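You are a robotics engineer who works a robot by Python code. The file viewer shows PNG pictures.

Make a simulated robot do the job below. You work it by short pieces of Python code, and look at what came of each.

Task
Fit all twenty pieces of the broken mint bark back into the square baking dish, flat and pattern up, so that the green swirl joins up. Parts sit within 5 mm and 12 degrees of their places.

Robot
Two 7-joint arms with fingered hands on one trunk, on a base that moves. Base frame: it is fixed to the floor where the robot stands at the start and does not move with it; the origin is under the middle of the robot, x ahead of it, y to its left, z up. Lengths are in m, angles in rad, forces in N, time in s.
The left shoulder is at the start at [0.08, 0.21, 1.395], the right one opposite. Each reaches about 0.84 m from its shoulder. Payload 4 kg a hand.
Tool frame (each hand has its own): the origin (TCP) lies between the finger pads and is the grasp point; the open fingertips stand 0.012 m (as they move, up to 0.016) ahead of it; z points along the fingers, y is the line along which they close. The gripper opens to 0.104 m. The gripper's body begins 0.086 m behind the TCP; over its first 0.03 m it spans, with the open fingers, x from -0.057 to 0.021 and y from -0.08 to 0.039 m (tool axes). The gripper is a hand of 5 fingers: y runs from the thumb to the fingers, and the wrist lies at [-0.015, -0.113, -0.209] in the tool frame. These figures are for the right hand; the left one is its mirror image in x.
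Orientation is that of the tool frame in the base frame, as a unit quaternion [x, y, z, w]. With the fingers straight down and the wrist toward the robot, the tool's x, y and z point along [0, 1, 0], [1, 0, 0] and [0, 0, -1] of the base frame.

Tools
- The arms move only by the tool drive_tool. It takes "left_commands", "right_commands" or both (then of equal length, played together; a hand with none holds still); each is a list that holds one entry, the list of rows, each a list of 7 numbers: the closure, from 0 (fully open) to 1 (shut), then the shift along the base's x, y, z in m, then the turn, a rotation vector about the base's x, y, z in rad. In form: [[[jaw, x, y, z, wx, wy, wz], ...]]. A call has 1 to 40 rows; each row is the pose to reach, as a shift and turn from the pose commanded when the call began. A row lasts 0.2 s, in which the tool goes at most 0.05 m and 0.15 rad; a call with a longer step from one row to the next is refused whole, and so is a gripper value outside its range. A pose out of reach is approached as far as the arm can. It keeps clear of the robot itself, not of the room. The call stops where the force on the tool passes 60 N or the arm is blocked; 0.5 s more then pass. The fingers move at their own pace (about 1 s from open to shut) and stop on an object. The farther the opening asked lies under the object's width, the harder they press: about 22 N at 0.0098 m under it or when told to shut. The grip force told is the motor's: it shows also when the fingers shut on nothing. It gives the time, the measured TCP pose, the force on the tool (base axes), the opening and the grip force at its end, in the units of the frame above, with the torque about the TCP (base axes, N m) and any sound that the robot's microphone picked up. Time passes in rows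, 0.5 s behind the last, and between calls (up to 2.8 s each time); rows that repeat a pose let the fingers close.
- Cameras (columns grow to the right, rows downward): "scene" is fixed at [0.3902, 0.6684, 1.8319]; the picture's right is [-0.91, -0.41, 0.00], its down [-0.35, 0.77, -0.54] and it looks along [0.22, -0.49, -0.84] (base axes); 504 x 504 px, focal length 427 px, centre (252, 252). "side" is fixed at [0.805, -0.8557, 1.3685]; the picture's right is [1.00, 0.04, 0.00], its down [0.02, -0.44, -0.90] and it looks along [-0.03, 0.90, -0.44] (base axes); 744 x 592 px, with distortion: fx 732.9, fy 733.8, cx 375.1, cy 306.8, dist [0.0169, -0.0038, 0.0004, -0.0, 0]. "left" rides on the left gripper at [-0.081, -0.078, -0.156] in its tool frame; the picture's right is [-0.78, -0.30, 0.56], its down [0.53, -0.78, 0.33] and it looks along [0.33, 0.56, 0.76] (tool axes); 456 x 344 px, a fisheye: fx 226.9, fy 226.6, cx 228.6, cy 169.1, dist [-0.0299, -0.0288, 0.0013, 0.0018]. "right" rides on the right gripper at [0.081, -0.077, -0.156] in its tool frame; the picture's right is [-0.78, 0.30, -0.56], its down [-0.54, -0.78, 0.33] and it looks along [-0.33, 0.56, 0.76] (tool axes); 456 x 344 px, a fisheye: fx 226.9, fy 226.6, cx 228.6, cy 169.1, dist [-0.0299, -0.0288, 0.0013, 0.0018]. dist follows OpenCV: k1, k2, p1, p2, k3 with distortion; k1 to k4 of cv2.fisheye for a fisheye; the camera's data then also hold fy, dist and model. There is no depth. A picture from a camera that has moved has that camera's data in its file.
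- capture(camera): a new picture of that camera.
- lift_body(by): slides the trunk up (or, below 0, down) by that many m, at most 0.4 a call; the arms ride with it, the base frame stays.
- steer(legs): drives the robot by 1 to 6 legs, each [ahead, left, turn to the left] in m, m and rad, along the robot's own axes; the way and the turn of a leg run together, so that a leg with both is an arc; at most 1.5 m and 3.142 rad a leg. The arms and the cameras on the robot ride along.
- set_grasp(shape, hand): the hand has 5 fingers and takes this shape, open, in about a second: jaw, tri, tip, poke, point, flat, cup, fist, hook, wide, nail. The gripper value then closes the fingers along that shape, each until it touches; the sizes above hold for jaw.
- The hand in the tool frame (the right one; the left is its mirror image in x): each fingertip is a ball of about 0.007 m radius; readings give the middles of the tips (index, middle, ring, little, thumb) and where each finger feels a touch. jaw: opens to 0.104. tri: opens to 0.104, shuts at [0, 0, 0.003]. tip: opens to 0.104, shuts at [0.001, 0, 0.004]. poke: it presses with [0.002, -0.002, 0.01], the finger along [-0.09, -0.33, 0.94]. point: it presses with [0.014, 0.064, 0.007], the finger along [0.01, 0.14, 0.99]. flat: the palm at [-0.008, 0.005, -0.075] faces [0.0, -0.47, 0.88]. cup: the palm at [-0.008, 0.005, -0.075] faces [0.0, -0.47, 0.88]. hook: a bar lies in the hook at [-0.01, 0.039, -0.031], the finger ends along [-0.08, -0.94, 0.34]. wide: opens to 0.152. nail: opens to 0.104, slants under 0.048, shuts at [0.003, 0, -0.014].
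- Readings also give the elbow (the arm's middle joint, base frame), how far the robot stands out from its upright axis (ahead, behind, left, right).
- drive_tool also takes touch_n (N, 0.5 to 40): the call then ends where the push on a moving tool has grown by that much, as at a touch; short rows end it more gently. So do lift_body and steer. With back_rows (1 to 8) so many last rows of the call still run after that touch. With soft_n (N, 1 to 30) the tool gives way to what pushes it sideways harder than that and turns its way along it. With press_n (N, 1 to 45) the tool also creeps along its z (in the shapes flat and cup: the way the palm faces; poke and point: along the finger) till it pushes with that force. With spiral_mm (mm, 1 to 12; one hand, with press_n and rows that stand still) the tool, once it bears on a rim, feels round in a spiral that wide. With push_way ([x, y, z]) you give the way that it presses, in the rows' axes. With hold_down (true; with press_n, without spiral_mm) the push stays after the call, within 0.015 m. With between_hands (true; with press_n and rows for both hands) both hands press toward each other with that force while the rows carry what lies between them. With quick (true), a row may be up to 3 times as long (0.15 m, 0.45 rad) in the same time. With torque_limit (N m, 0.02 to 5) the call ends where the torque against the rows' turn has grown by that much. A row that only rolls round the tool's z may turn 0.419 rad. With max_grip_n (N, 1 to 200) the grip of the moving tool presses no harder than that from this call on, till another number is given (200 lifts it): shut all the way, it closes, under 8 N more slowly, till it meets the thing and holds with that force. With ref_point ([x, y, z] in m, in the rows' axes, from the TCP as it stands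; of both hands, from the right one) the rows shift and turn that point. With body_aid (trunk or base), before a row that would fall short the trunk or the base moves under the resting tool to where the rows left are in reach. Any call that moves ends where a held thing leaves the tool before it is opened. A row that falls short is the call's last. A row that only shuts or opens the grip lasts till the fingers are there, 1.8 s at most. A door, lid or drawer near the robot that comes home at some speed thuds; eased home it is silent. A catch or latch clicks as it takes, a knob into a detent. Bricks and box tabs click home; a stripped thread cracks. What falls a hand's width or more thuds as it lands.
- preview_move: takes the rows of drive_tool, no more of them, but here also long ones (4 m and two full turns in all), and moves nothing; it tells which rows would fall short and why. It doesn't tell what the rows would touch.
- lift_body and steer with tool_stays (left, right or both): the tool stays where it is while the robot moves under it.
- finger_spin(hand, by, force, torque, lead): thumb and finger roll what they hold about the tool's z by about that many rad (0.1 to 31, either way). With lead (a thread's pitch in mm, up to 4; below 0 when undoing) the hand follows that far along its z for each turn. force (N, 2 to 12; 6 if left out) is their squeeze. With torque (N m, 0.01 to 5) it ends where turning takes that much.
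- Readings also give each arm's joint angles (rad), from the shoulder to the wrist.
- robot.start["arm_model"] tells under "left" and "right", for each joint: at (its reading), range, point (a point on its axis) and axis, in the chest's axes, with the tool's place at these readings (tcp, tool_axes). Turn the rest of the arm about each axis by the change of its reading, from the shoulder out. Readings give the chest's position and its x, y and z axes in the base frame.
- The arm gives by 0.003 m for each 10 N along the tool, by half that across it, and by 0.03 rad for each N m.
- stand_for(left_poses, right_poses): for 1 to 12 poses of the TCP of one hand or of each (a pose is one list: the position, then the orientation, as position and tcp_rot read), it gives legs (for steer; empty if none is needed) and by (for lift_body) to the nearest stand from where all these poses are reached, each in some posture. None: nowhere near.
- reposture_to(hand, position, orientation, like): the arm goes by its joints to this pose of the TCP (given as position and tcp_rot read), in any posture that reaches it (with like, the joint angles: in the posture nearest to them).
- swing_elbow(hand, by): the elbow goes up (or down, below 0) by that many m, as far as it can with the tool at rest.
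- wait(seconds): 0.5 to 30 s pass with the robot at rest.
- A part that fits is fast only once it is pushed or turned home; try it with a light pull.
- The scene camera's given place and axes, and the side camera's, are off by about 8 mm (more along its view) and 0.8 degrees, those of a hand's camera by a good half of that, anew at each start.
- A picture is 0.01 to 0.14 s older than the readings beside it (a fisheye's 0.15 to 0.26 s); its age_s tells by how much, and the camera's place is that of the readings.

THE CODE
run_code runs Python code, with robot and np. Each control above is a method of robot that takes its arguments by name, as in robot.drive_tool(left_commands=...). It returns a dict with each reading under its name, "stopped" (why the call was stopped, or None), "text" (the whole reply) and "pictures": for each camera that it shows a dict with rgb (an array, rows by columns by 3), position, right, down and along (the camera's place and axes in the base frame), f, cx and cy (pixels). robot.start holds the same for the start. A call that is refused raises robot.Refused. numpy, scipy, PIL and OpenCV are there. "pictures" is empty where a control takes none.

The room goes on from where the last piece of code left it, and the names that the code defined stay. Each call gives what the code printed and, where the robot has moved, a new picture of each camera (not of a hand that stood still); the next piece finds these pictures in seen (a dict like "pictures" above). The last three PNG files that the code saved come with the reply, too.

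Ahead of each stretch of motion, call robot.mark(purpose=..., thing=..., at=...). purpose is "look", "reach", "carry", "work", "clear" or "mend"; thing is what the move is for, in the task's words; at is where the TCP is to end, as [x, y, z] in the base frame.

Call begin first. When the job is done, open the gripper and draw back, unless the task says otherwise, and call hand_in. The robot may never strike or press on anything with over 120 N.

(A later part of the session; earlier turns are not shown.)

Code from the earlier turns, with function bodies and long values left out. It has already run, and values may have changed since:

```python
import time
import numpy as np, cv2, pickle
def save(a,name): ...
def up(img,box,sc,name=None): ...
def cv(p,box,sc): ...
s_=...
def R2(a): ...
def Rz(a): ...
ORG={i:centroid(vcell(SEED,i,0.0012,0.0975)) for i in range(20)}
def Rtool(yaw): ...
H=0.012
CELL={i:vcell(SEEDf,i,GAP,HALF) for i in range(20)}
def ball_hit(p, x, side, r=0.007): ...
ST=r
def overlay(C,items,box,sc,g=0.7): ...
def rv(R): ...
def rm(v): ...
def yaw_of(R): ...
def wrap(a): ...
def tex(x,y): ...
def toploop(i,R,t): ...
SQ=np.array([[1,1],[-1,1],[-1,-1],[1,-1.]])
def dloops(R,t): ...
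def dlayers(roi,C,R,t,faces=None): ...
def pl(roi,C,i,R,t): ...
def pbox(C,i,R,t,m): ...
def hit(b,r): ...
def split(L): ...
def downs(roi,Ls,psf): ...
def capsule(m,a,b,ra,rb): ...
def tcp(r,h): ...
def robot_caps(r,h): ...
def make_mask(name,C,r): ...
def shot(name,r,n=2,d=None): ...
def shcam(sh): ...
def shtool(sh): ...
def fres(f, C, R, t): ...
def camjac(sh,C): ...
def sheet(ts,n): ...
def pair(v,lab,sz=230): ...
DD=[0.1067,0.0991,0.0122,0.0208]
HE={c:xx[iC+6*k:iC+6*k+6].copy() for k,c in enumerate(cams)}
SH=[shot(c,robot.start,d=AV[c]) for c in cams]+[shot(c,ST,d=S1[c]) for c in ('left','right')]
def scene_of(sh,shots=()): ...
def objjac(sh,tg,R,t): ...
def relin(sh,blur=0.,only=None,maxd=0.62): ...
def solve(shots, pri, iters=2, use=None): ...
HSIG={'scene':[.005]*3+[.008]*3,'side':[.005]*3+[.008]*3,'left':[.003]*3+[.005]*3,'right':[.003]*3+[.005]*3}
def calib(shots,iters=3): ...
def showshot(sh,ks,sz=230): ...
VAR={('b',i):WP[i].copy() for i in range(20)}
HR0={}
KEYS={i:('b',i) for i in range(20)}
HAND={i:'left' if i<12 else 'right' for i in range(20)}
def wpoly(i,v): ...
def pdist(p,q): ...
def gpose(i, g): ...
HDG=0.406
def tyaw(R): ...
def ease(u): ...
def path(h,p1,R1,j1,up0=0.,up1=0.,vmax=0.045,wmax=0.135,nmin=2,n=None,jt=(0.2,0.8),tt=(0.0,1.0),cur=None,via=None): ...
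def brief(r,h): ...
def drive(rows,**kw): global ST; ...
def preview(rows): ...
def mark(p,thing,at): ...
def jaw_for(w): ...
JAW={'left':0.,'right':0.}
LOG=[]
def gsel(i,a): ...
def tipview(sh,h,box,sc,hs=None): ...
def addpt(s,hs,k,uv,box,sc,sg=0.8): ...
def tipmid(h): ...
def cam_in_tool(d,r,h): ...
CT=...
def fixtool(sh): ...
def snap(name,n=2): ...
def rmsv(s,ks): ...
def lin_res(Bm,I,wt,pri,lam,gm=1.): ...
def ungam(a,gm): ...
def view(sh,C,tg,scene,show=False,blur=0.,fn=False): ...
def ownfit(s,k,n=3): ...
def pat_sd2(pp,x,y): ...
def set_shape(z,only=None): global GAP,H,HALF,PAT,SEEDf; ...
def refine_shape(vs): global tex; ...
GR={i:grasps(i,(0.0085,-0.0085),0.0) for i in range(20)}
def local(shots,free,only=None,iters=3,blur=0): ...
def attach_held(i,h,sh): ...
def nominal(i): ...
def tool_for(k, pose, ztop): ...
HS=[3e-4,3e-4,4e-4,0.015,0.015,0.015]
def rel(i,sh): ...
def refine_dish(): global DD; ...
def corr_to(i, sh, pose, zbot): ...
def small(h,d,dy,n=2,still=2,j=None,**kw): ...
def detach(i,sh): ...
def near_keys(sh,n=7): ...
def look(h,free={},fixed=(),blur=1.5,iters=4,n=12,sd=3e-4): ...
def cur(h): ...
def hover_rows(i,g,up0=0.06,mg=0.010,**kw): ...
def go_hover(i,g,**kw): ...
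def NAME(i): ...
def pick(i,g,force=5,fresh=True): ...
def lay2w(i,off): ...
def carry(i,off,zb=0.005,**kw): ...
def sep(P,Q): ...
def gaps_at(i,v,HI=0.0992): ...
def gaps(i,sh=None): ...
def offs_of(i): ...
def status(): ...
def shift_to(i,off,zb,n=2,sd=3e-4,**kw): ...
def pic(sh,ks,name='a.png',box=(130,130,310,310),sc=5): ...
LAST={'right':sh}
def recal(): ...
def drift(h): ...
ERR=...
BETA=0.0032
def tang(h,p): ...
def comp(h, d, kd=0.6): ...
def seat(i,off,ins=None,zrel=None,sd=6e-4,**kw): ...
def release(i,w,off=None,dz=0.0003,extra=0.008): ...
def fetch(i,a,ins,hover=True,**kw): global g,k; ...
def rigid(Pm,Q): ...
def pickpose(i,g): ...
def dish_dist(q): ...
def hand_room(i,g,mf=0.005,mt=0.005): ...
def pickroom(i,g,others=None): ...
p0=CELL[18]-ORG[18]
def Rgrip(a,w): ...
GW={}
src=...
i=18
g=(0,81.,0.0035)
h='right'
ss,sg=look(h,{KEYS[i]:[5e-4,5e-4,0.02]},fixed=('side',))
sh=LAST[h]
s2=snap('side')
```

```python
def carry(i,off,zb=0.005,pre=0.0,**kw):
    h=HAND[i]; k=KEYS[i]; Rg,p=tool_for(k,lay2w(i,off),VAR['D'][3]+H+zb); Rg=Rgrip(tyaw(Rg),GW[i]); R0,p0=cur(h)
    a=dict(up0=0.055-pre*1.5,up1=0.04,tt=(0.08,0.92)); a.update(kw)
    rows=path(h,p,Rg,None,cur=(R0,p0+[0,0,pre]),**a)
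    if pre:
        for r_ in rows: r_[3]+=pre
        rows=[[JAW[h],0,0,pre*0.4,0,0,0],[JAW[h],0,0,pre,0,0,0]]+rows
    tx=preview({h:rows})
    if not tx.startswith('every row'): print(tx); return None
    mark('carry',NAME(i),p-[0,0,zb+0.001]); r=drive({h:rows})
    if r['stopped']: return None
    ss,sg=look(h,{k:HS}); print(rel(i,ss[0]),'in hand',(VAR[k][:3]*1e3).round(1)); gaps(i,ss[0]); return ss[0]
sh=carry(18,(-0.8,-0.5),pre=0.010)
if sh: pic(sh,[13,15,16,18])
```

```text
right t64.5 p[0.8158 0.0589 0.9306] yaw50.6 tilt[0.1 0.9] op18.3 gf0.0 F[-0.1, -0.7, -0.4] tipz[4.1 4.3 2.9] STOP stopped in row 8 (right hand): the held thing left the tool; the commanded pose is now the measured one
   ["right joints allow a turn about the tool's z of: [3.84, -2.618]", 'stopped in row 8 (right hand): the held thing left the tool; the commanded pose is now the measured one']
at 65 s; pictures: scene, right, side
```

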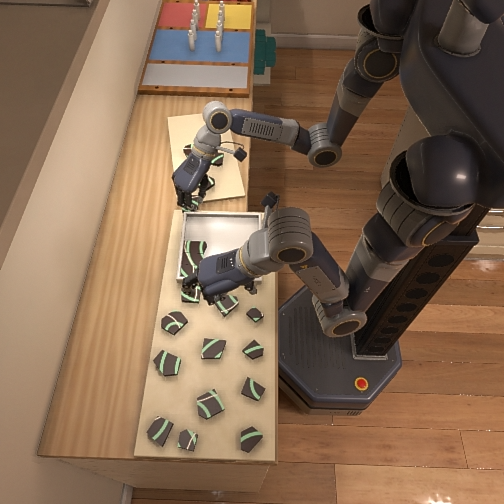

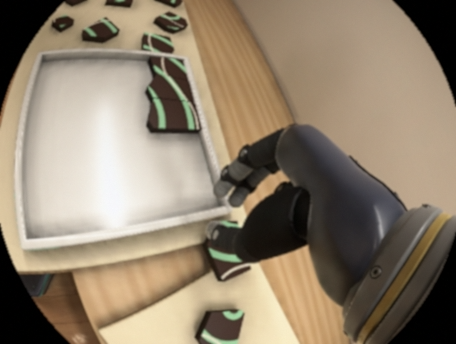

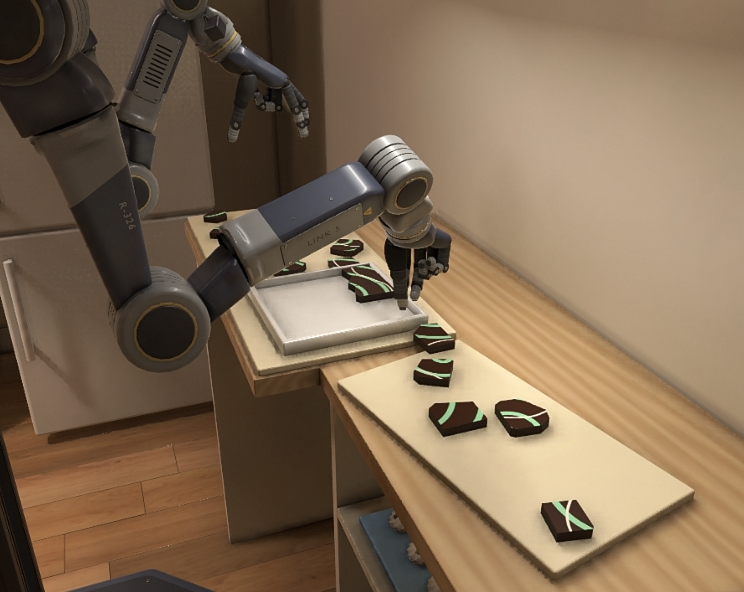

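```python
src=open('lib6.py').read()
src=src.replace("D=VAR['D']; sc=","D=VAR[sh.get('Dk','D')]; sc=").replace("return [('D',E[:,[0,1,5,2]])]","return [(sh.get('Dk','D'),E[:,[0,1,5,2]])]").replace("('D',np.c_[np.zeros((6,3)),E[:,2]])","(sh.get('Dk','D'),np.c_[np.zeros((6,3)),E[:,2]])").replace("if k in ('zb','D') or k[0]=='b': pri","if k=='zb' or k[0] in ('b','D'): pri")
open('lib6.py','w').write(src); exec(src)
def new_dish_epoch(name):
    VAR[name]=VAR['D'].copy()
    for s in SH: s.setdefault('Dk',name)
new_dish_epoch('D0')
print('gap of the piece to the outer wall before:',sep(wpoly(18,VAR[[k_ for k_ in VAR if k_[0]=='b' and k_[1]==18][-1]]),SQ*DD[0]@R2(VAR['D'][2]).T+VAR['D'][:2]))
print(np.array(LOG[-1][0]['right'])[:9].round(4))
h='right'; KEYS.pop(18); sh=snap(h); s2=snap('side'); s3=snap('scene')
old={j:offs_of(j) for j in (13,15,16)}
for it in range(7):
    for s in (sh,s2,s3): relin(s,blur=2.0 if it<3 else 0,only=['D',12,3,7,2,11,6,17,14])
    solve([sh,s2,s3],{'D':(VAR['D'].copy(),np.array([.003,.003,.03,1e-5]))})
    for j in old: VAR['d',j]=lay2w(j,old[j])
sg=local([sh,s2,s3],{'D':[.001,.001,.01,1e-5],**{('d',j):[.001,.001,.03] for j in old}},only=['D',12,3,7,2,11,6,17,14,13,15,16])
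print((VAR['D']-VAR['D0'])*[1e3,1e3,57.3,1e3],sg['D']); status()
s_=scene_of(sh); it_=[(l,(0,0,255)) for l in dloops(*s_['D'][:2])[::2]]+[(toploop(j,*s_[j][:2]),(255,220,0)) for j in (13,15,16,12,3)]
save(overlay(shcam(sh),it_,(0,20,300,344),3.5),'a.png'); up(s2['d']['rgb'],(380,290,490,400),9,'b.png')
```

```text
gap of the piece to the outer wall before: 0.0015722729674306768
[[ 1.000e+00  0.000e+00  0.000e+00  4.000e-03  0.000e+00  0.000e+00
   0.000e+00]
 [ 1.000e+00  0.000e+00  0.000e+00  1.000e-02  0.000e+00  0.000e+00
   0.000e+00]
 [ 1.000e+00 -1.000e-03  2.000e-03  1.950e-02 -0.000e+00 -0.000e+00
   1.900e-03]
 [ 1.000e+00 -5.200e-03  1.100e-02  3.100e-02 -0.000e+00 -4.000e-04
   9.230e-02]
 [ 1.000e+00 -1.150e-02  2.420e-02  3.930e-02 -0.000e+00 -9.000e-04
   2.128e-01]
 [ 1.000e+00 -1.800e-02  3.790e-02  4.450e-02  0.000e+00 -1.400e-03
   3.334e-01]
 [ 1.000e+00 -2.460e-02  5.170e-02  4.750e-02  2.000e-04 -1.900e-03
   4.540e-01]
 [ 1.000e+00 -3.120e-02  6.560e-02  4.850e-02  4.000e-04 -2.400e-03
   5.745e-01]
 [ 1.000e+00 -3.770e-02  7.920e-02  4.730e-02  6.000e-04 -2.800e-03
   6.951e-01]]
   right [ 0.9  0.3 -1.1 -1.8 -2.4 -1.4] D:0.3/16 3:1.2/25 7:0.5/5 11:0.6/6 12:0.5/9 13:0.4/39 15:1.9/35 16:1.0/28
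   side [0. 0. 0. 0. 0. 0.] D:0.3/25 12:0.2/12 13:0.7/47 14:0.2/12 15:0.7/40 16:0.5/39 17:0.3/9
   scene [0. 0. 0. 0. 0. 0.] D:0.5/23 2:0.2/11 6:0.2/10 7:0.3/12 11:0.3/10 15:0.5/36 16:0.6/39
[ 4.47122496e-01 -2.77562512e+00  1.21887862e+00 -9.81444101e-04] [2.40315059e-04 3.01662177e-04 2.16460665e-03 9.99401459e-06]
Traceback (most recent call last):
  File "code54", line 18, in <module>
    print((VAR['D']-VAR['D0'])*[1e3,1e3,57.3,1e3],sg['D']); status()
                                                            ~~~~~~^^
KeyError: 18
at 65 s; pictures: none, as the robot has not moved
```

```python
KEYS[18]=('b',18,'fallen')
def dover(s,box,sc,ks=(13,15,16)):
    s_=scene_of(s); return overlay(shcam(s),[(l,(0,0,255)) for l in dloops(*s_['D'][:2])[::2]]+[(toploop(j,*s_[j][:2]),(255,220,0)) for j in ks],box,sc)
save(dover(sh,(0,20,300,344),3.5,(13,15,16,12,3)),'a.png'); save(dover(s2,(240,250,480,390),5.5),'b.png'); save(dover(s3,(160,180,290,300),8),'c.png')
```

```text
at 65 s; pictures: a.png, b.png, c.png
```

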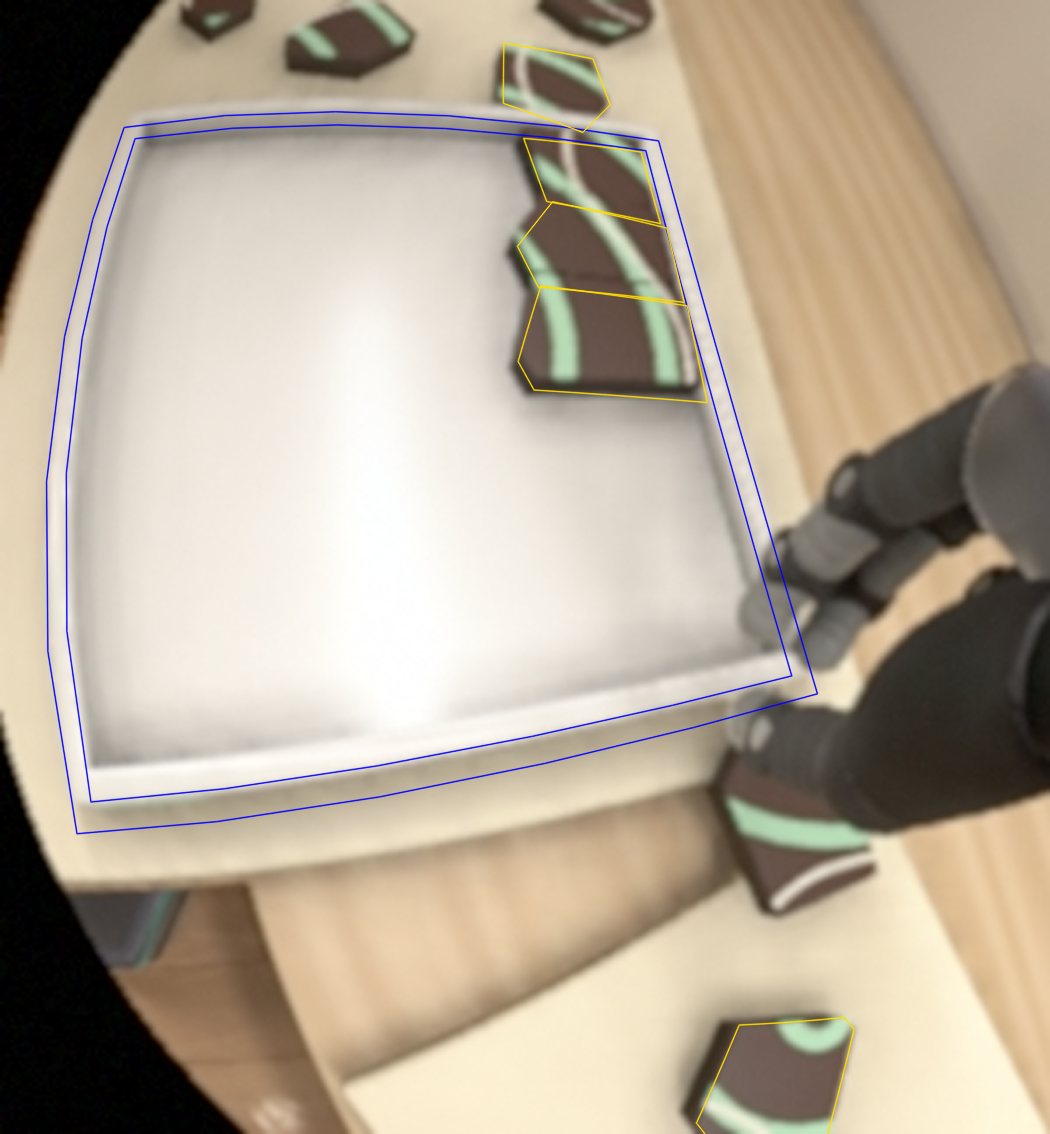

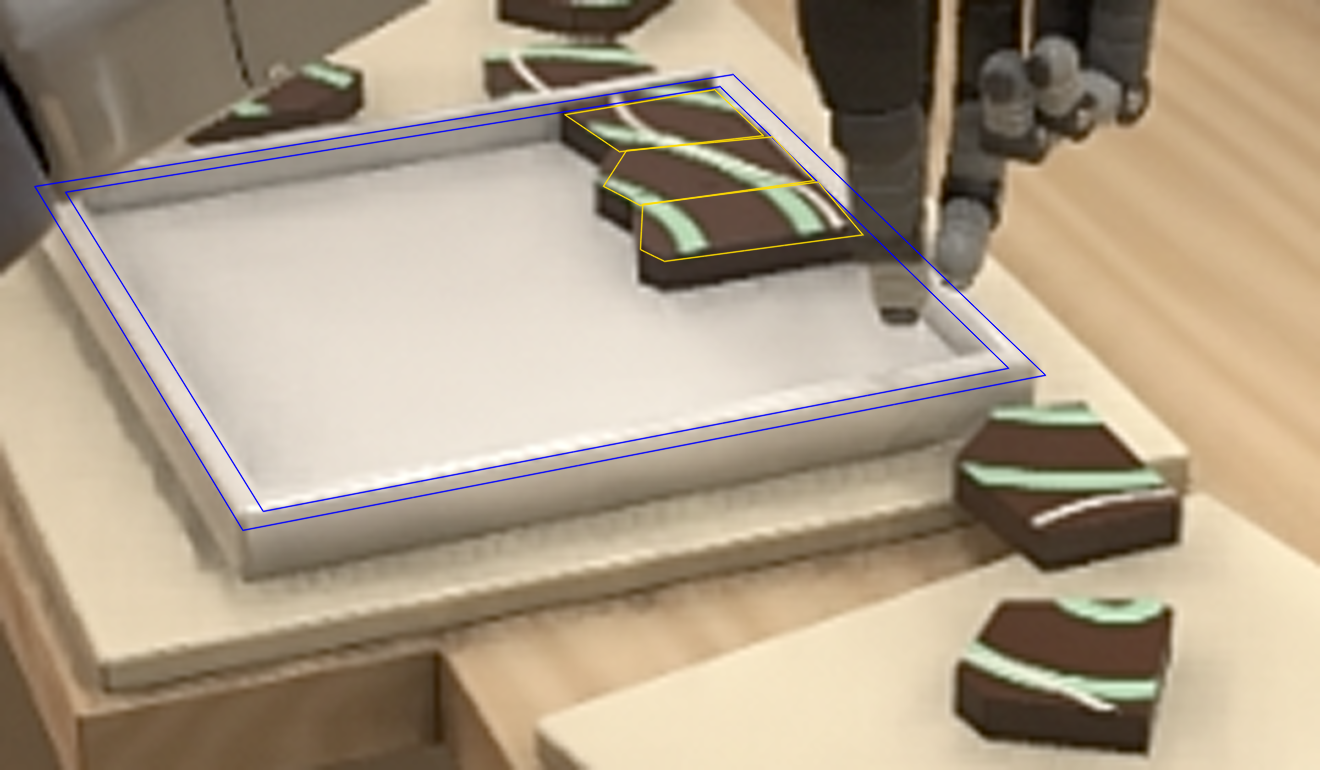

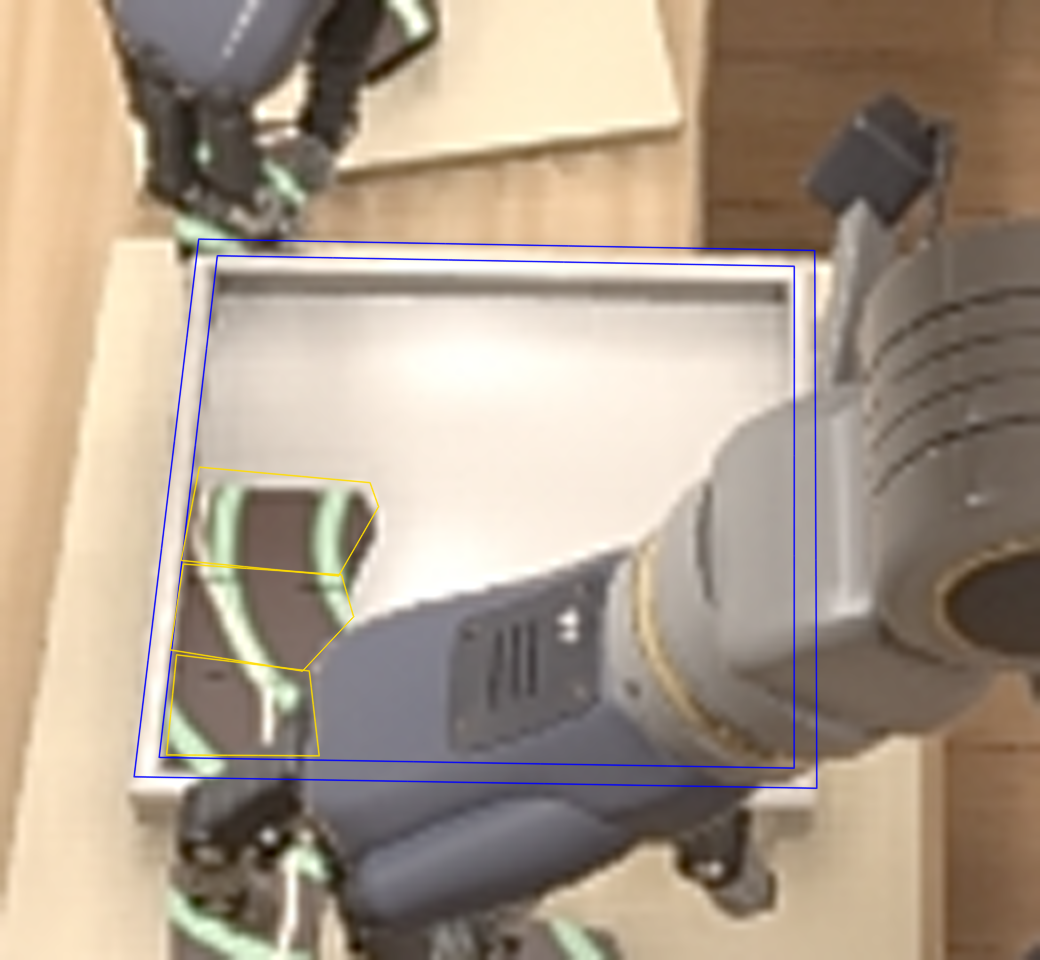

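```python
VAR['D'][:]=VAR['D0']; VAR['D'][:2]+=R2(HDG)@[-0.001,0.005]; VAR['D'][2]+=0.02
for j in old: VAR['d',j]=lay2w(j,old[j])
for it in range(6):
    for s in (sh,s2,s3): relin(s,blur=1.5 if it<2 else 0,only=['D',12,7,2,11,6,17,14])
    solve([sh,s2,s3],{'D':(VAR['D'].copy(),np.array([.003,.003,.03,1e-5]))})
    for j in old: VAR['d',j]=lay2w(j,old[j])
C=shcam(s2); Q=np.array([C.onz(cv(u,(240,250),5.5),VAR['zb'][0])[:2] for u in ((1088,402),(1000,408),(955,462),(1045,537),(1183,495))])
P_=CELL[18]-ORG[18]; v,e=min([rigid(np.roll(P_,j,0),Q) for j in range(5)],key=lambda c_:c_[1]); print(v,e)
k1=('b',18,'fallen2'); VAR[k1]=v; KEYS[18]=k1
for s in (sh,s2,s3): s['keys'][18]=k1
sg=local([sh,s2,s3],{'D':[.001,.001,.01,1e-5],k1:[.003,.003,.1],KEYS[3]:[.002,.002,.05],**{('d',j):[.001,.001,.03] for j in old}},only=['D',12,3,7,2,11,6,17,14,13,15,16,18],blur=1.5,iters=6)
e=VAR['D']-VAR['D0']; print(R2(HDG).T@e[:2]*1e3,np.degrees(e[2]),sg['D'],VAR[k1]); status(); LAST[h]=sh; sh['li']=len(LOG)-1; ERR[h]=[np.zeros(3)]
Dq=SQ*DD[0]@R2(VAR['D'][2]).T+VAR['D'][:2]; print('gap to the dish: 18',sep(wpoly(18,VAR[k1]),Dq),' 3',sep(wpoly(3,VAR[KEYS[3]]),Dq))
save(dover(sh,(0,20,300,344),3.5,(13,15,16,12,3,18)),'a.png'); save(dover(s2,(240,250,480,390),5.5,(13,15,16,18)),'b.png')
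for g_ in GR[18][:4]: print(np.round(g_[:3],3),np.degrees(wrap(pickpose(18,g_)[1]-HDG)).round(),pickroom(18,g_))
```

```text
[ 0.85512955  0.03418019 -1.12886829] 0.0030642635054915802
   right [ 1.   0.1 -1.2 -0.2 -2.6 -0.9] D:0.4/11 3:0.2/7 7:0.5/5 11:0.6/6 12:0.4/9 13:0.6/7 15:0.3/6 16:0.2/9
   side [0. 0. 0. 0. 0. 0.] D:0.6/16 12:0.2/12 13:1.0/8 14:0.2/12 15:0.2/8 16:0.2/8 17:0.3/9 18:0.1/22
   scene [0. 0. 0. 0. 0. 0.] D:0.5/13 2:0.2/11 6:0.2/10 7:0.3/12 11:0.3/10 15:0.5/10 16:0.2/9
[0.86005593 3.91044343] 0.8353162860210726 [1.90556629e-04 2.53126112e-04 1.94048988e-03 9.96474005e-06] [ 0.85445968  0.0339597  -1.14457724]
13(-1.8,1.2,1.5)  15(-0.6,1.5,-0.3)  16(-0.3,1.4,-0.3)
gap to the dish: 18 0.0055001151659719305  3 0.0021961137643245615
[ 0.452 90.     0.   ] 1.0 [42.6 27.1 30.3]
[  0.475 274.      0.   ] -175.0 [23.9 36.3 32.7]
[ 9.73e-01  3.58e+02 -1.00e-03] -91.0 [ 18.   25.  -13.6]
[3.732e+00 1.720e+02 4.000e-03] 83.0 [ -0.3 -14.1  21. ]
at 65 s; pictures: a.png, b.png
```

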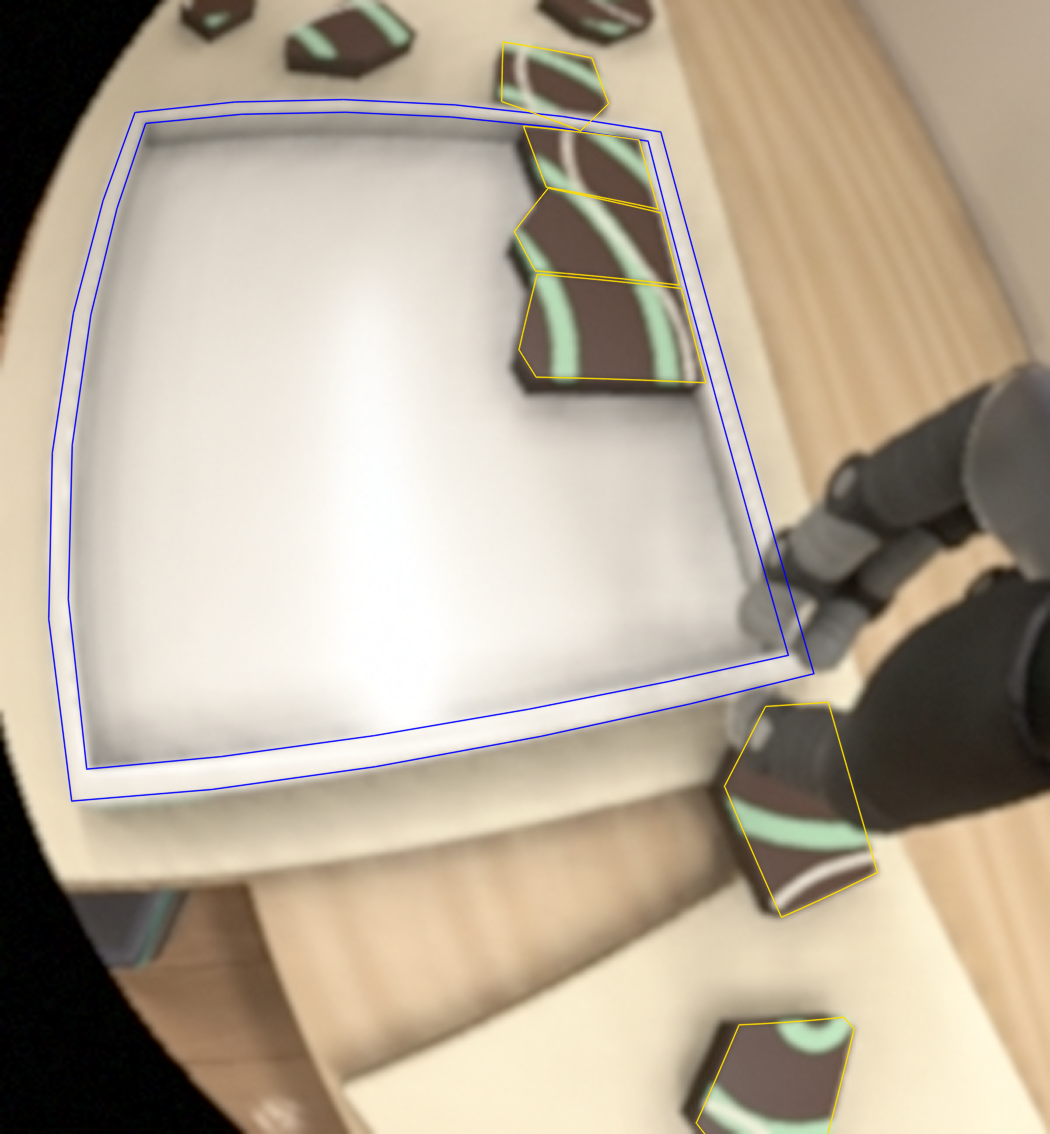

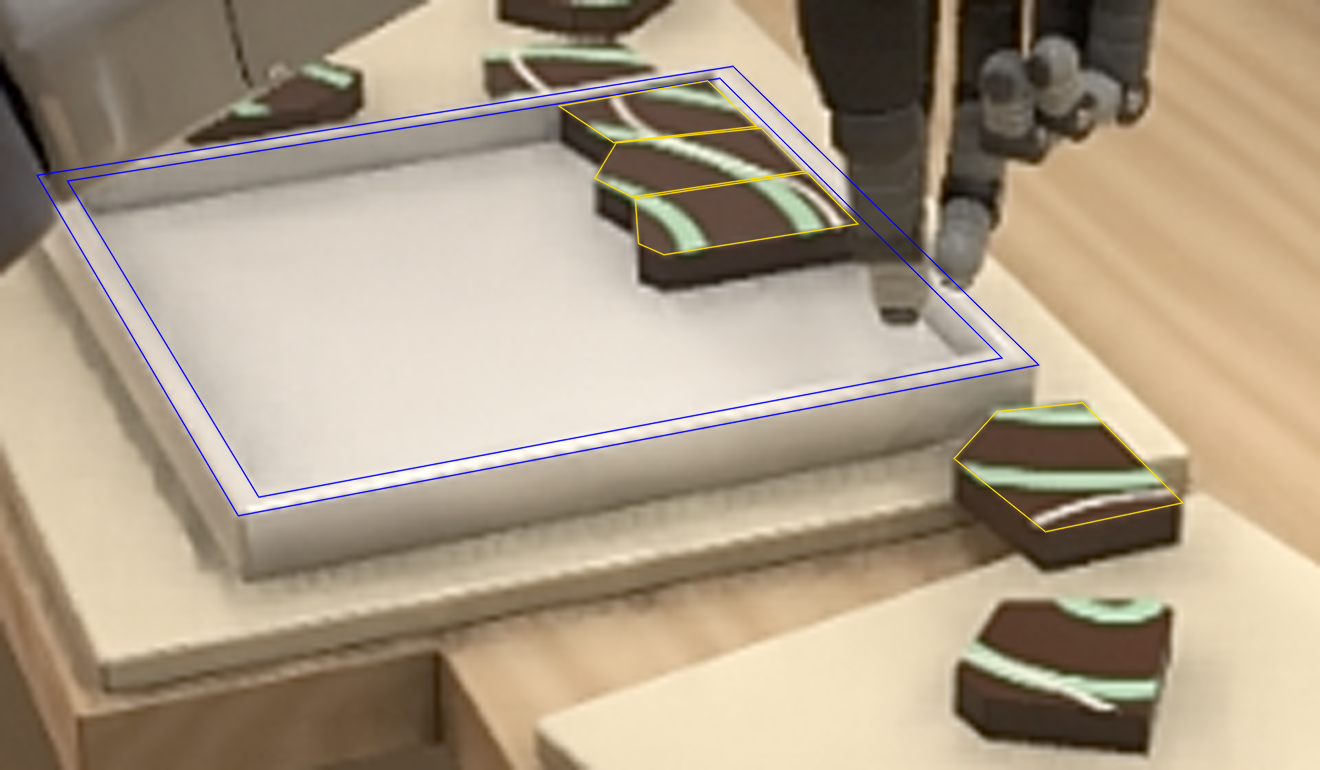

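```python
def arc(h,p1,R1,j1,a=0.06,b=0.045,vmax=0.045,wmax=0.135,cur=None,n=None,jt=(0.25,0.75),via=None):
    R0,p0=cur; d=np.array(p1)-p0; j0=JAW[h]; j1=j0 if j1 is None else j1
    dy=wrap(tyaw(R1)-HDG)-wrap(tyaw(R0)-HDG); tl=rv(Rz(-dy)@R1@R0.T)
    u=np.linspace(0,1,401); s=10*u**3-15*u**4+6*u**5; zc=[0,a,a,d[2]+b,d[2]+b,d[2]]
    c=np.c_[s*d[0],s*d[1],sum(cb*u**m*(1-u)**(5-m)*z for m,(cb,z) in enumerate(zip((1,5,10,10,5,1),zc)))]
    if via is not None: c=c+(np.sin(np.pi*s)**2)[:,None]*np.array(via)
    vv=vmax*(0.42+0.58*np.sin(np.pi*u[1:])**0.8)
    cost=np.r_[0,np.cumsum(np.maximum(np.linalg.norm(np.diff(c,axis=0),axis=1)/vv,np.diff(s)*np.hypot(dy,np.linalg.norm(tl))/wmax)+1e-6)]
    N=int(np.ceil(cost[-1]*1.12+0.6)) if n is None else n
    t=np.arange(1,N+1)/N; ac=0.1; v=1/(1-ac); q=np.where(t<ac,v*t*t/(2*ac),np.where(t>1-ac,1-v*(1-t)**2/(2*ac),v*(t-ac/2)))
    rows=[]
    for qk,tk in zip(q,t):
        uk=np.interp(qk*cost[-1],cost,u); f=np.interp(uk,u,s)
        rows.append([j0+(j1-j0)*np.clip((tk-jt[0])/(jt[1]-jt[0]),0,1)]+[np.interp(uk,u,c[:,m]) for m in range(3)]+list(rv(Rz(dy*f)@rm(tl*f))))
    return [[round(float(x),5) for x in r] for r in rows]
def held_room(i,rows):
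    # least room of the carried piece to the dish's outside and to lying pieces, on the way (with cut corners)
    h=HAND[i]; k=KEYS[i]; R0,p0=cur(h); Q=np.vstack([np.zeros(6),np.array(rows)[:,1:]]); T=np.arange(0,len(Q)-1+1e-6,0.125)
    Qi=np.array([np.interp(T,np.arange(len(Q)),Q[:,m]) for m in range(6)]).T; f=Qi[0].copy(); out=[]
    Dq=SQ*DD[0]@R2(VAR['D'][2]).T+VAR['D'][:2]; obs_=[(Dq,VAR['D'][3])]+[(wpoly(j,VAR[KEYS[j]]),VAR['zb'][0]) for j in range(20) if KEYS[j][0]=='b']
    for q in Qi:
        f+=(q-f)*0.17; Rt=rm(f[3:])@R0; t=p0+f[:3]+Rt@VAR[k][:3]; R=Rt@rm(VAR[k][3:])@HR0[k]; P=wpoly(i,np.r_[t[:2],yaw_of(R)])
        out.append(min(max(sep(P,O),t[2]-H-z) for O,z in obs_))
    return min(out)
def carry(i,off,zb=0.005,**kw):
    h=HAND[i]; k=KEYS[i]; Rg,p=tool_for(k,lay2w(i,off),VAR['D'][3]+H+zb); Rg=Rgrip(tyaw(Rg),GW[i])
    rows=arc(h,p,Rg,None,cur=cur(h),**kw); room=held_room(i,rows); print('   rows',len(rows),'room on the way %.1f mm'%(room*1e3))
    tx=preview({h:rows})
    if not tx.startswith('every row') or room<MINROOM: print(tx); return None
    mark('carry',NAME(i),p-[0,0,zb+0.001]); r=drive({h:rows})
    if r['stopped']: return None
    ss,sg=look(h,{k:HS}); print(rel(i,ss[0]),'in hand',(VAR[k][:3]*1e3).round(1)); gaps(i,ss[0]); return ss[0]
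MINROOM=0.004
def comp(h,d,kd=0.6):
    t_,L=tang(h,cur(h)[1]); dr=drift(h); e=np.clip(-dr@t_,-BETA*L,BETA*L); m=d@t_
    s=m+np.clip(m/0.0006,-1,1)*BETA*L+e; o=d-m*t_+s*t_-kd*(dr-(dr@t_)*t_)
    if kd: o[2]=d[2]-0.9*dr[2]+0.0005
    return o
ZIN=0.0016; ZLAG=0
ERR[h]=[np.zeros(3)]
i=18; g=gsel(18,90); go_hover(i,g,why='mend',up0=0,zh=0.022,nmin=6)
ss,sg=look(h,{KEYS[i]:[5e-4,5e-4,0.02]}); pic(ss[0],[18])
```

```text
right t67.9 p[0.8547 0.0313 0.9077] yaw1.3 tilt[1.  0.5] op48.2 gf0.1 F[-0.1, -0.1, 0.1] tipz[4.  4.4 2.5]
   ["right joints allow a turn about the tool's z of: [2.793, -3.316]"]
   right [ 0.3  0.9  0.2 -0.4 -0.9  2.9] D:2.2/12 12:0.9/9 13:0.3/6 15:0.4/7 16:0.5/10 17:0.9/8 18:0.4/14
   cum [-0.7 -0.5  0.8] went off by [-1.3 -0.9  1.6] mm, yaw 0.3 tilt [1.  0.1]
at 68 s; pictures: scene, right, side, a.png
```

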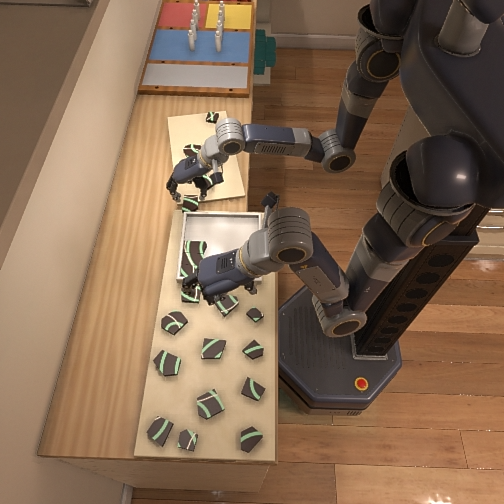

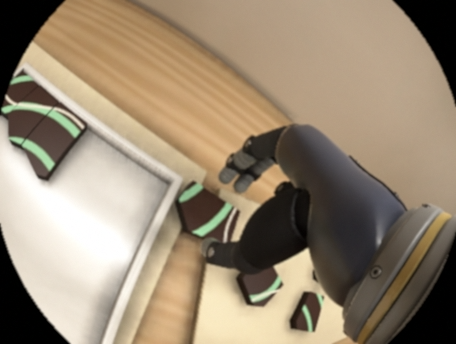

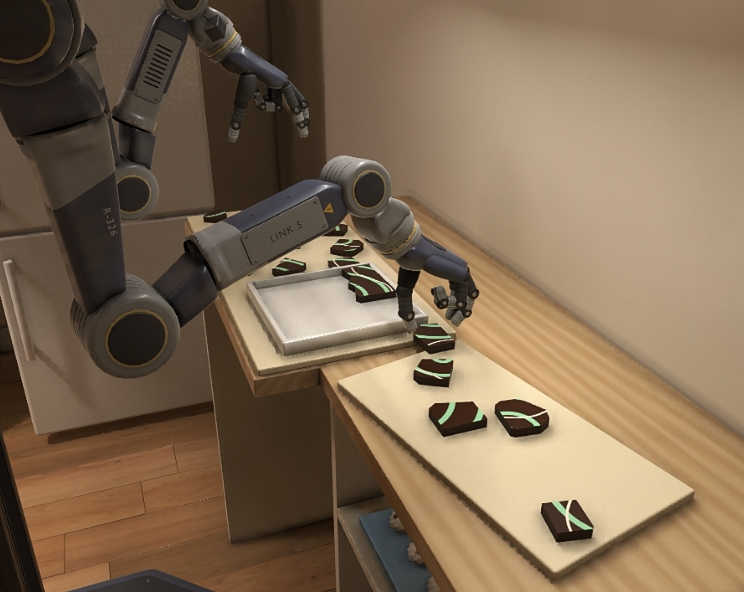

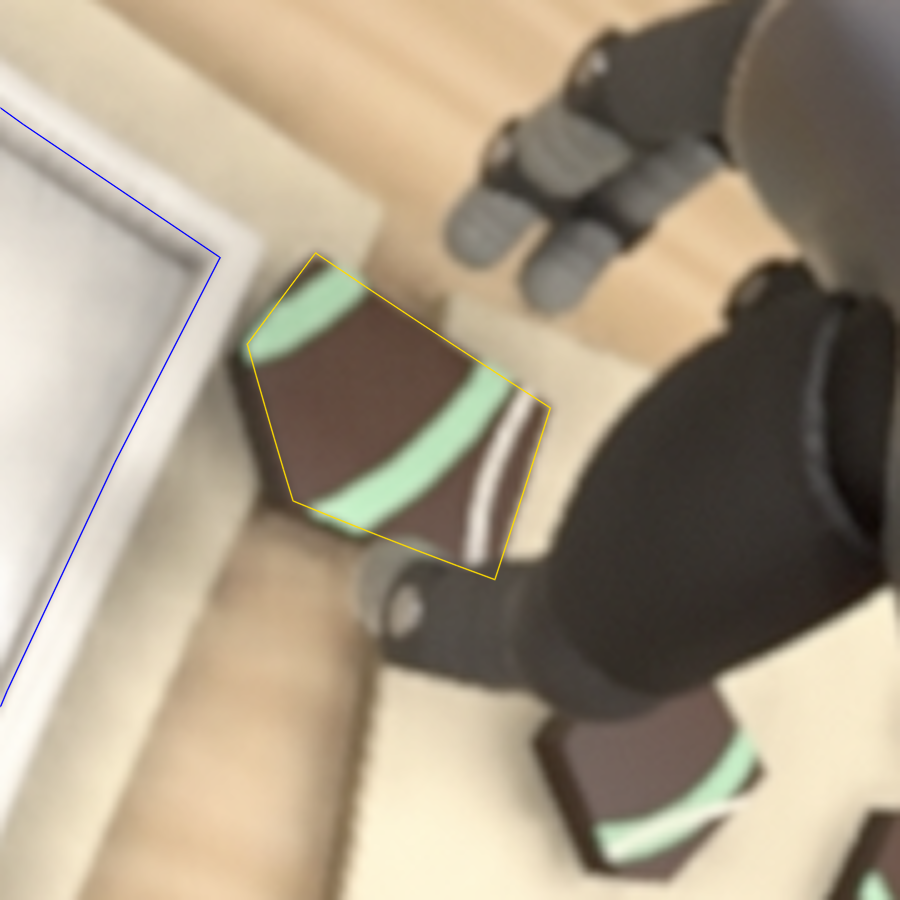

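```python
def grip_ok(i):
    h=HAND[i]; t=ST.get(h+'_touch') or [None]*5
    if not all(t[q] for q in (0,1,4)): print('A TIP DOES NOT TOUCH'); return False
    e=[(t[q][2]-ST[h+'_fingertips'][q][2])*1e3 for q in (0,1,4)]; z=VAR[KEYS[i]][2]*1e3; print('   touch under the tips',np.round(e,1))
    return z<2.9 and max(e)<2.6
k=pick(18,g,fresh=False)
if grip_ok(18):
    sh=carry(18,(-0.8,-0.5),a=0.065)
    if sh: pic(sh,[13,15,16,18])
```

```text
pick shift [ -0.1   1.8 -20.8] [-0.  -0.1 -0.4] w 41.8
right t69.9 p[0.8531 0.034  0.8882] yaw0.8 tilt[0.9 0.5] op39.1 gf6.0 F[0.0, 0.3, -0.1] tipz[3.9 3.6 3. ]
   ["right joints allow a turn about the tool's z of: [2.793, -3.142]", 'right_touch: [[0.009, 0.0219, 0.004], [-0.0085, 0.0213, 0.0034], -, -, [0.001, -0.02, 0.0034]]']
   right [ 0.6 -0.  -0.4 -2.   1.4  3.2] D:3.2/14 12:0.5/9 15:0.5/11 16:0.5/11 18:0.5/9
   cum [-0.6 -0.1  0.2] went off by [-0.2  0.3 -0.6] mm, yaw -0.0 tilt [0.9 0. ]
   piece moved [-0.9  0.5 -0.2]
in hand [-0.4  0.6  2.3]
   touch under the tips [ 0.1 -0.2  0.4]
   rows 16 room on the way 3.3 mm
every row is in reach
right fingertips at the last pose, as now bent (base frame): [[0.765, 0.146, 0.908], [0.78, 0.153, 0.908], [0.81, 0.127, 0.97], [0.821, 0.131, 0.976], [0.795, 0.101, 0.908]]
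at 70 s; pictures: scene, right, side
```

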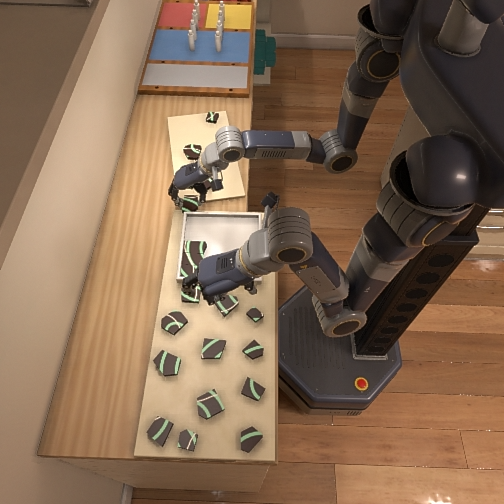

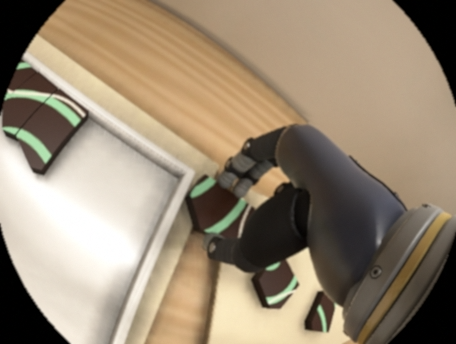

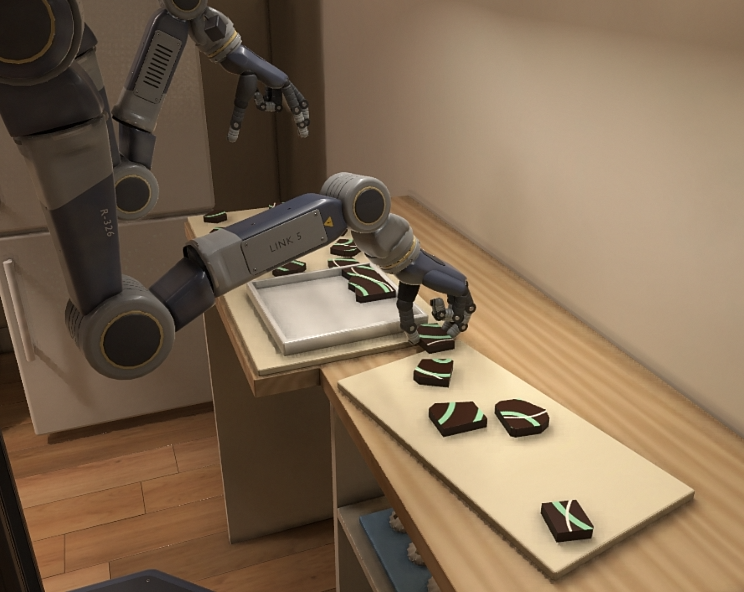

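```python
def arc(h,p1,R1,j1,a=0.06,b=0.045,vmax=0.045,wmax=0.135,cur=None,n=None,jt=(0.25,0.75),via=None,away=(0,0)):
    R0,p0=cur; d=np.array(p1)-p0; j0=JAW[h]; j1=j0 if j1 is None else j1
    dy=wrap(tyaw(R1)-HDG)-wrap(tyaw(R0)-HDG); tl=rv(Rz(-dy)@R1@R0.T)
    u=np.linspace(0,1,401); s=10*u**3-15*u**4+6*u**5; aw=R2(HDG)@np.array(away,float)
    cp=np.array([[0,0,0],[*aw,a],[*aw,a],d+[0,0,b],d+[0,0,b],d]); c=sum((cb*u**m*(1-u)**(5-m))[:,None]*q for m,(cb,q) in enumerate(zip((1,5,10,10,5,1),cp)))
    if via is not None: c=c+(np.sin(np.pi*s)**2)[:,None]*np.array(via)
    vv=vmax*(0.42+0.58*np.abs(np.sin(np.pi*u[1:]))**0.8)
    cost=np.r_[0,np.cumsum(np.maximum(np.linalg.norm(np.diff(c,axis=0),axis=1)/vv,np.diff(s)*np.hypot(dy,np.linalg.norm(tl))/wmax)+1e-6)]
    N=int(np.ceil(cost[-1]*1.12+0.6)) if n is None else n
    t=np.arange(1,N+1)/N; ac=0.1; v=1/(1-ac); q=np.where(t<ac,v*t*t/(2*ac),np.where(t>1-ac,1-v*(1-t)**2/(2*ac),v*(t-ac/2)))
    rows=[]
    for qk,tk in zip(q,t):
        uk=np.interp(qk*cost[-1],cost,u); f=np.interp(uk,u,s)
        rows.append([j0+(j1-j0)*np.clip((tk-jt[0])/(jt[1]-jt[0]),0,1)]+[np.interp(uk,u,c[:,m]) for m in range(3)]+list(rv(Rz(dy*f)@rm(tl*f))))
    return [[round(float(x),5) for x in r] for r in rows]
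MINROOM=0.0045
sh=carry(18,(-0.8,-0.5),a=0.068,away=(0,-0.014))
if sh: pic(sh,[13,15,16,18]); status()
```

```text
rows 16 room on the way 4.8 mm
right t73.4 p[0.7842 0.1244 0.9104] yaw90.4 tilt[-0.9  1.5] op38.2 gf6.2 F[-1.1, -0.7, -0.1] tipz[4.6 4.4 3. ]
   ["right joints allow a turn about the tool's z of: [4.189, -1.745]", 'right_touch: [[0.0086, 0.0205, 0.0048], [-0.0079, 0.0206, 0.0038], -, -, [0.0008, -0.0211, 0.0025]]']
   right [-0.3  0.6  3.1  3.7 -1.  -2.7] D:1.8/12 2:0.5/7 3:0.4/7 7:0.4/5 11:0.8/5 13:1.2/8 15:1.2/9 18:0.6/21
   cum [ 0.5 -0.7  1.2] went off by [ 1.2 -0.8  1.4] mm, yaw -0.3 tilt [-0.1  1.9]
piece 18 off (0.4, -1.6) mm, -0.1 deg; bottom 6.1 mm over the rim; tilt [-0.  -1.4] in hand [-0.4  0.3  2.6]
   gaps {16: 4.4, 'far': 0.7}
13(-2.0,1.1,1.9)  15(-1.3,2.1,0.5)  16(-0.6,1.9,0.2)
at 73 s; pictures: scene, right, side, a.png
```

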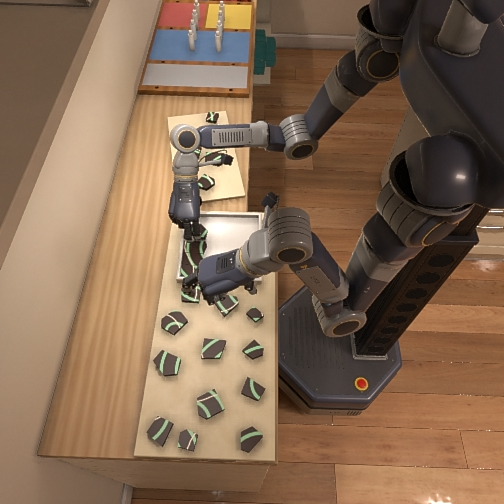

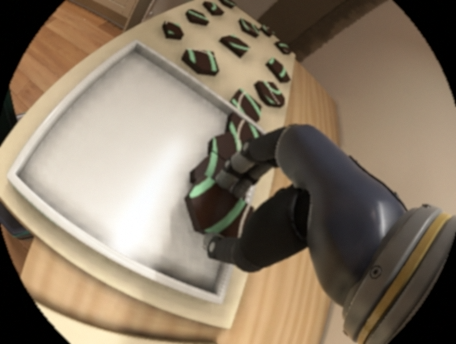

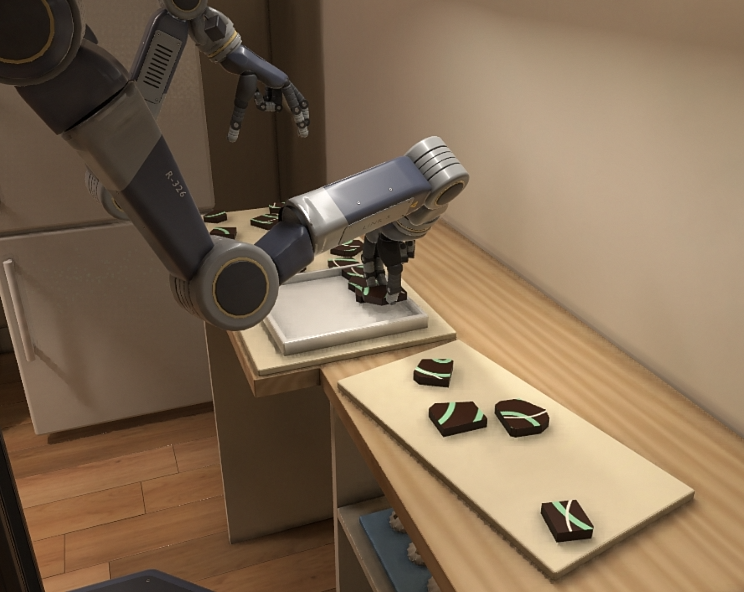

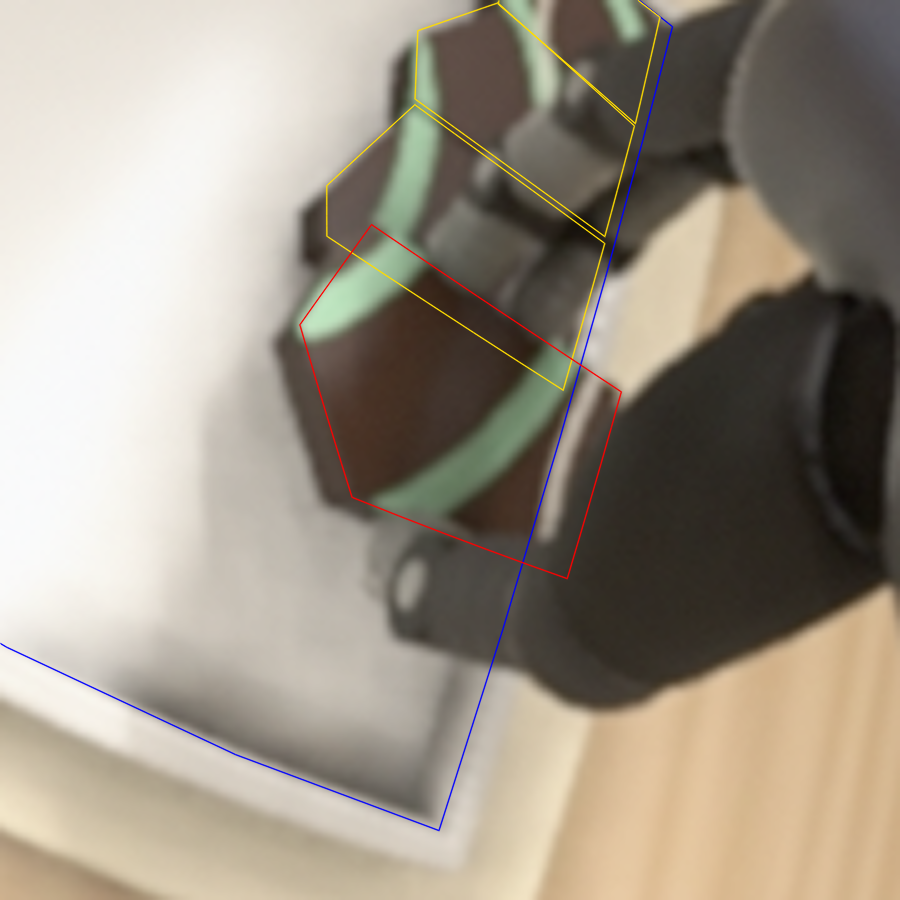

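```python
def calib2(since,iters=2,relins=True):
    # all pictures for cameras and lying pieces; pictures after 'since' also for the pieces in the dish
    rec=[s for s in SH if s['r']['t']>=since]
    for it in range(iters):
        if relins:
            for s in rec: relin(s,only=[j for j in list(s['keys'])+['D'] if j=='D' or s['keys'][j][0]!='h'],maxd=0.42)
        pri={('he',c):(np.zeros(6),np.array(HSIG[c])) for c in HE}
        for k_ in VAR:
            if k_=='zb' or k_[0] in ('b','D','d'): pri[k_]=(VAR[k_].copy(),0.02)
        pri['zd']=(np.array([-0.0002]),0.0005)
        sg,chi=solve([s for s in SH if 'f' in s],pri,2,use=lambda s,f:f['tg']=='D' or s['keys'][f['tg']][0]=='b' or (s['keys'][f['tg']][0]=='d' and s['r']['t']>=since))
    print('chi %.2f zb %.4f zd %.4f'%(chi,VAR['zb'][0],VAR['zd'][0]),'D',VAR['D'].round(4),'D0',VAR['D0'].round(4),{c:(HE[c]*1e3).round(1).tolist() for c in CT}); status()
    return rec
for s in SH:
    if s['r']['t']==58.1: s['f']=[f for f in s['f'] if f['tg']!=18 or s['keys'][18][0]=='b']
t0=time.time(); rec=calib2(64.4,3); print(time.time()-t0)
for s in rec: print(s['name'],s['r']['t'],(s['dl']*1e3).round(1),' '.join('%s:%.1f/%d'%(f['tg'],f.get('chi',-1),f['rms']) for f in s['f']))
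print([(s['r']['t'],(s['dl'][:3]*1e3).round(1).tolist()) for s in SH if s['name']=='right' and s['r']['t']<64])
save(sheet(showshot(sh,[18,15,13,'D'],330),2),'a.png')
```

```text
chi 0.44 zb 0.8840 zd 0.0009 D [0.7093 0.1282 0.4116 0.891 ] D0 [0.7084 0.1241 0.399  0.8919] {'right': [2.7, 1.7, 4.2, 1.9, -1.6, -1.8], 'left': [0.3, -3.3, 6.2, 0.6, 3.7, -0.8]}
13(-3.6,1.5,1.3)  15(-2.4,2.1,0.2)  16(-2.0,2.0,0.2)
14.844982147216797
right 64.5 [ 0.8 -0.4 -1.4  1.  -0.1 -1.3] D:1.8/11 2:0.4/7 3:0.6/11 7:0.8/6 11:0.6/6 12:0.4/9 13:0.7/6 15:0.4/6 16:0.8/9
side 64.5 [0. 0. 0. 0. 0. 0.] D:0.6/18 12:0.4/12 13:0.9/8 14:0.3/12 15:0.3/8 16:0.2/8 17:0.3/8 19:0.4/11 18:0.1/22
scene 64.5 [0. 0. 0. 0. 0. 0.] D:0.6/15 0:0.2/12 1:0.3/11 2:0.2/11 4:0.2/9 5:0.1/7 6:0.2/10 7:0.3/12 8:0.3/8 9:0.2/7 10:0.3/10 11:0.3/10 15:0.6/9 16:0.2/9
right 67.9 [-0.5  0.9  0.2 -0.4 -1.3  1.8] D:2.0/13 12:0.7/8 13:0.5/6 15:0.4/7 16:0.5/10 17:0.9/8 18:0.4/14
right 69.9 [ 0.  -0.3 -0.6 -0.5  0.3  1.5] D:4.0/14 12:0.3/8 15:0.5/10 16:0.5/10 18:0.4/9
right 73.4 [ 0.2  0.5  3.   3.8  2.  -0.6] D:1.1/12 2:0.4/7 3:0.6/9 7:0.6/5 11:0.7/5 13:1.0/6 15:1.3/7
[(0.0, [-0.1, -0.8, -0.4]), (6.3, [0.2, -0.7, 0.0]), (8.6, [-0.5, 0.1, 0.7]), (9.9, [-0.7, -0.3, 1.6]), (11.8, [-0.6, 1.0, -0.1]), (16.3, [-1.2, 0.2, 0.4]), (18.3, [-1.2, -0.2, 0.4]), (19.1, [-0.3, -0.1, -0.4]), (20.4, [-0.4, -0.1, -0.0]), (24.6, [-0.9, -0.8, -0.9]), (26.9, [-0.8, 1.3, 0.4]), (30.9, [0.1, 0.5, 0.1]), (32.6, [-0.4, 0.2, -0.6]), (34.7, [1.0, -1.2, -0.4]), (39.0, [-0.2, -0.9, 0.9]), (41.0, [0.1, 0.7, -0.7]), (45.1, [1.6, 1.0, -0.2]), (46.8, [1.3, -1.0, -0.4]), (48.7, [0.2, -0.8, -0.2]), (52.5, [1.0, 0.3, -0.1]), (55.0, [0.4, 0.5, -0.1]), (58.1, [0.0, 0.0, 0.0]), (58.1, [-0.7, 0.4, -0.7]), (60.5, [1.0, -0.4, 1.6]), (62.5, [0.0, -0.4, -1.1])]
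at 73 s; pictures: a.png
```

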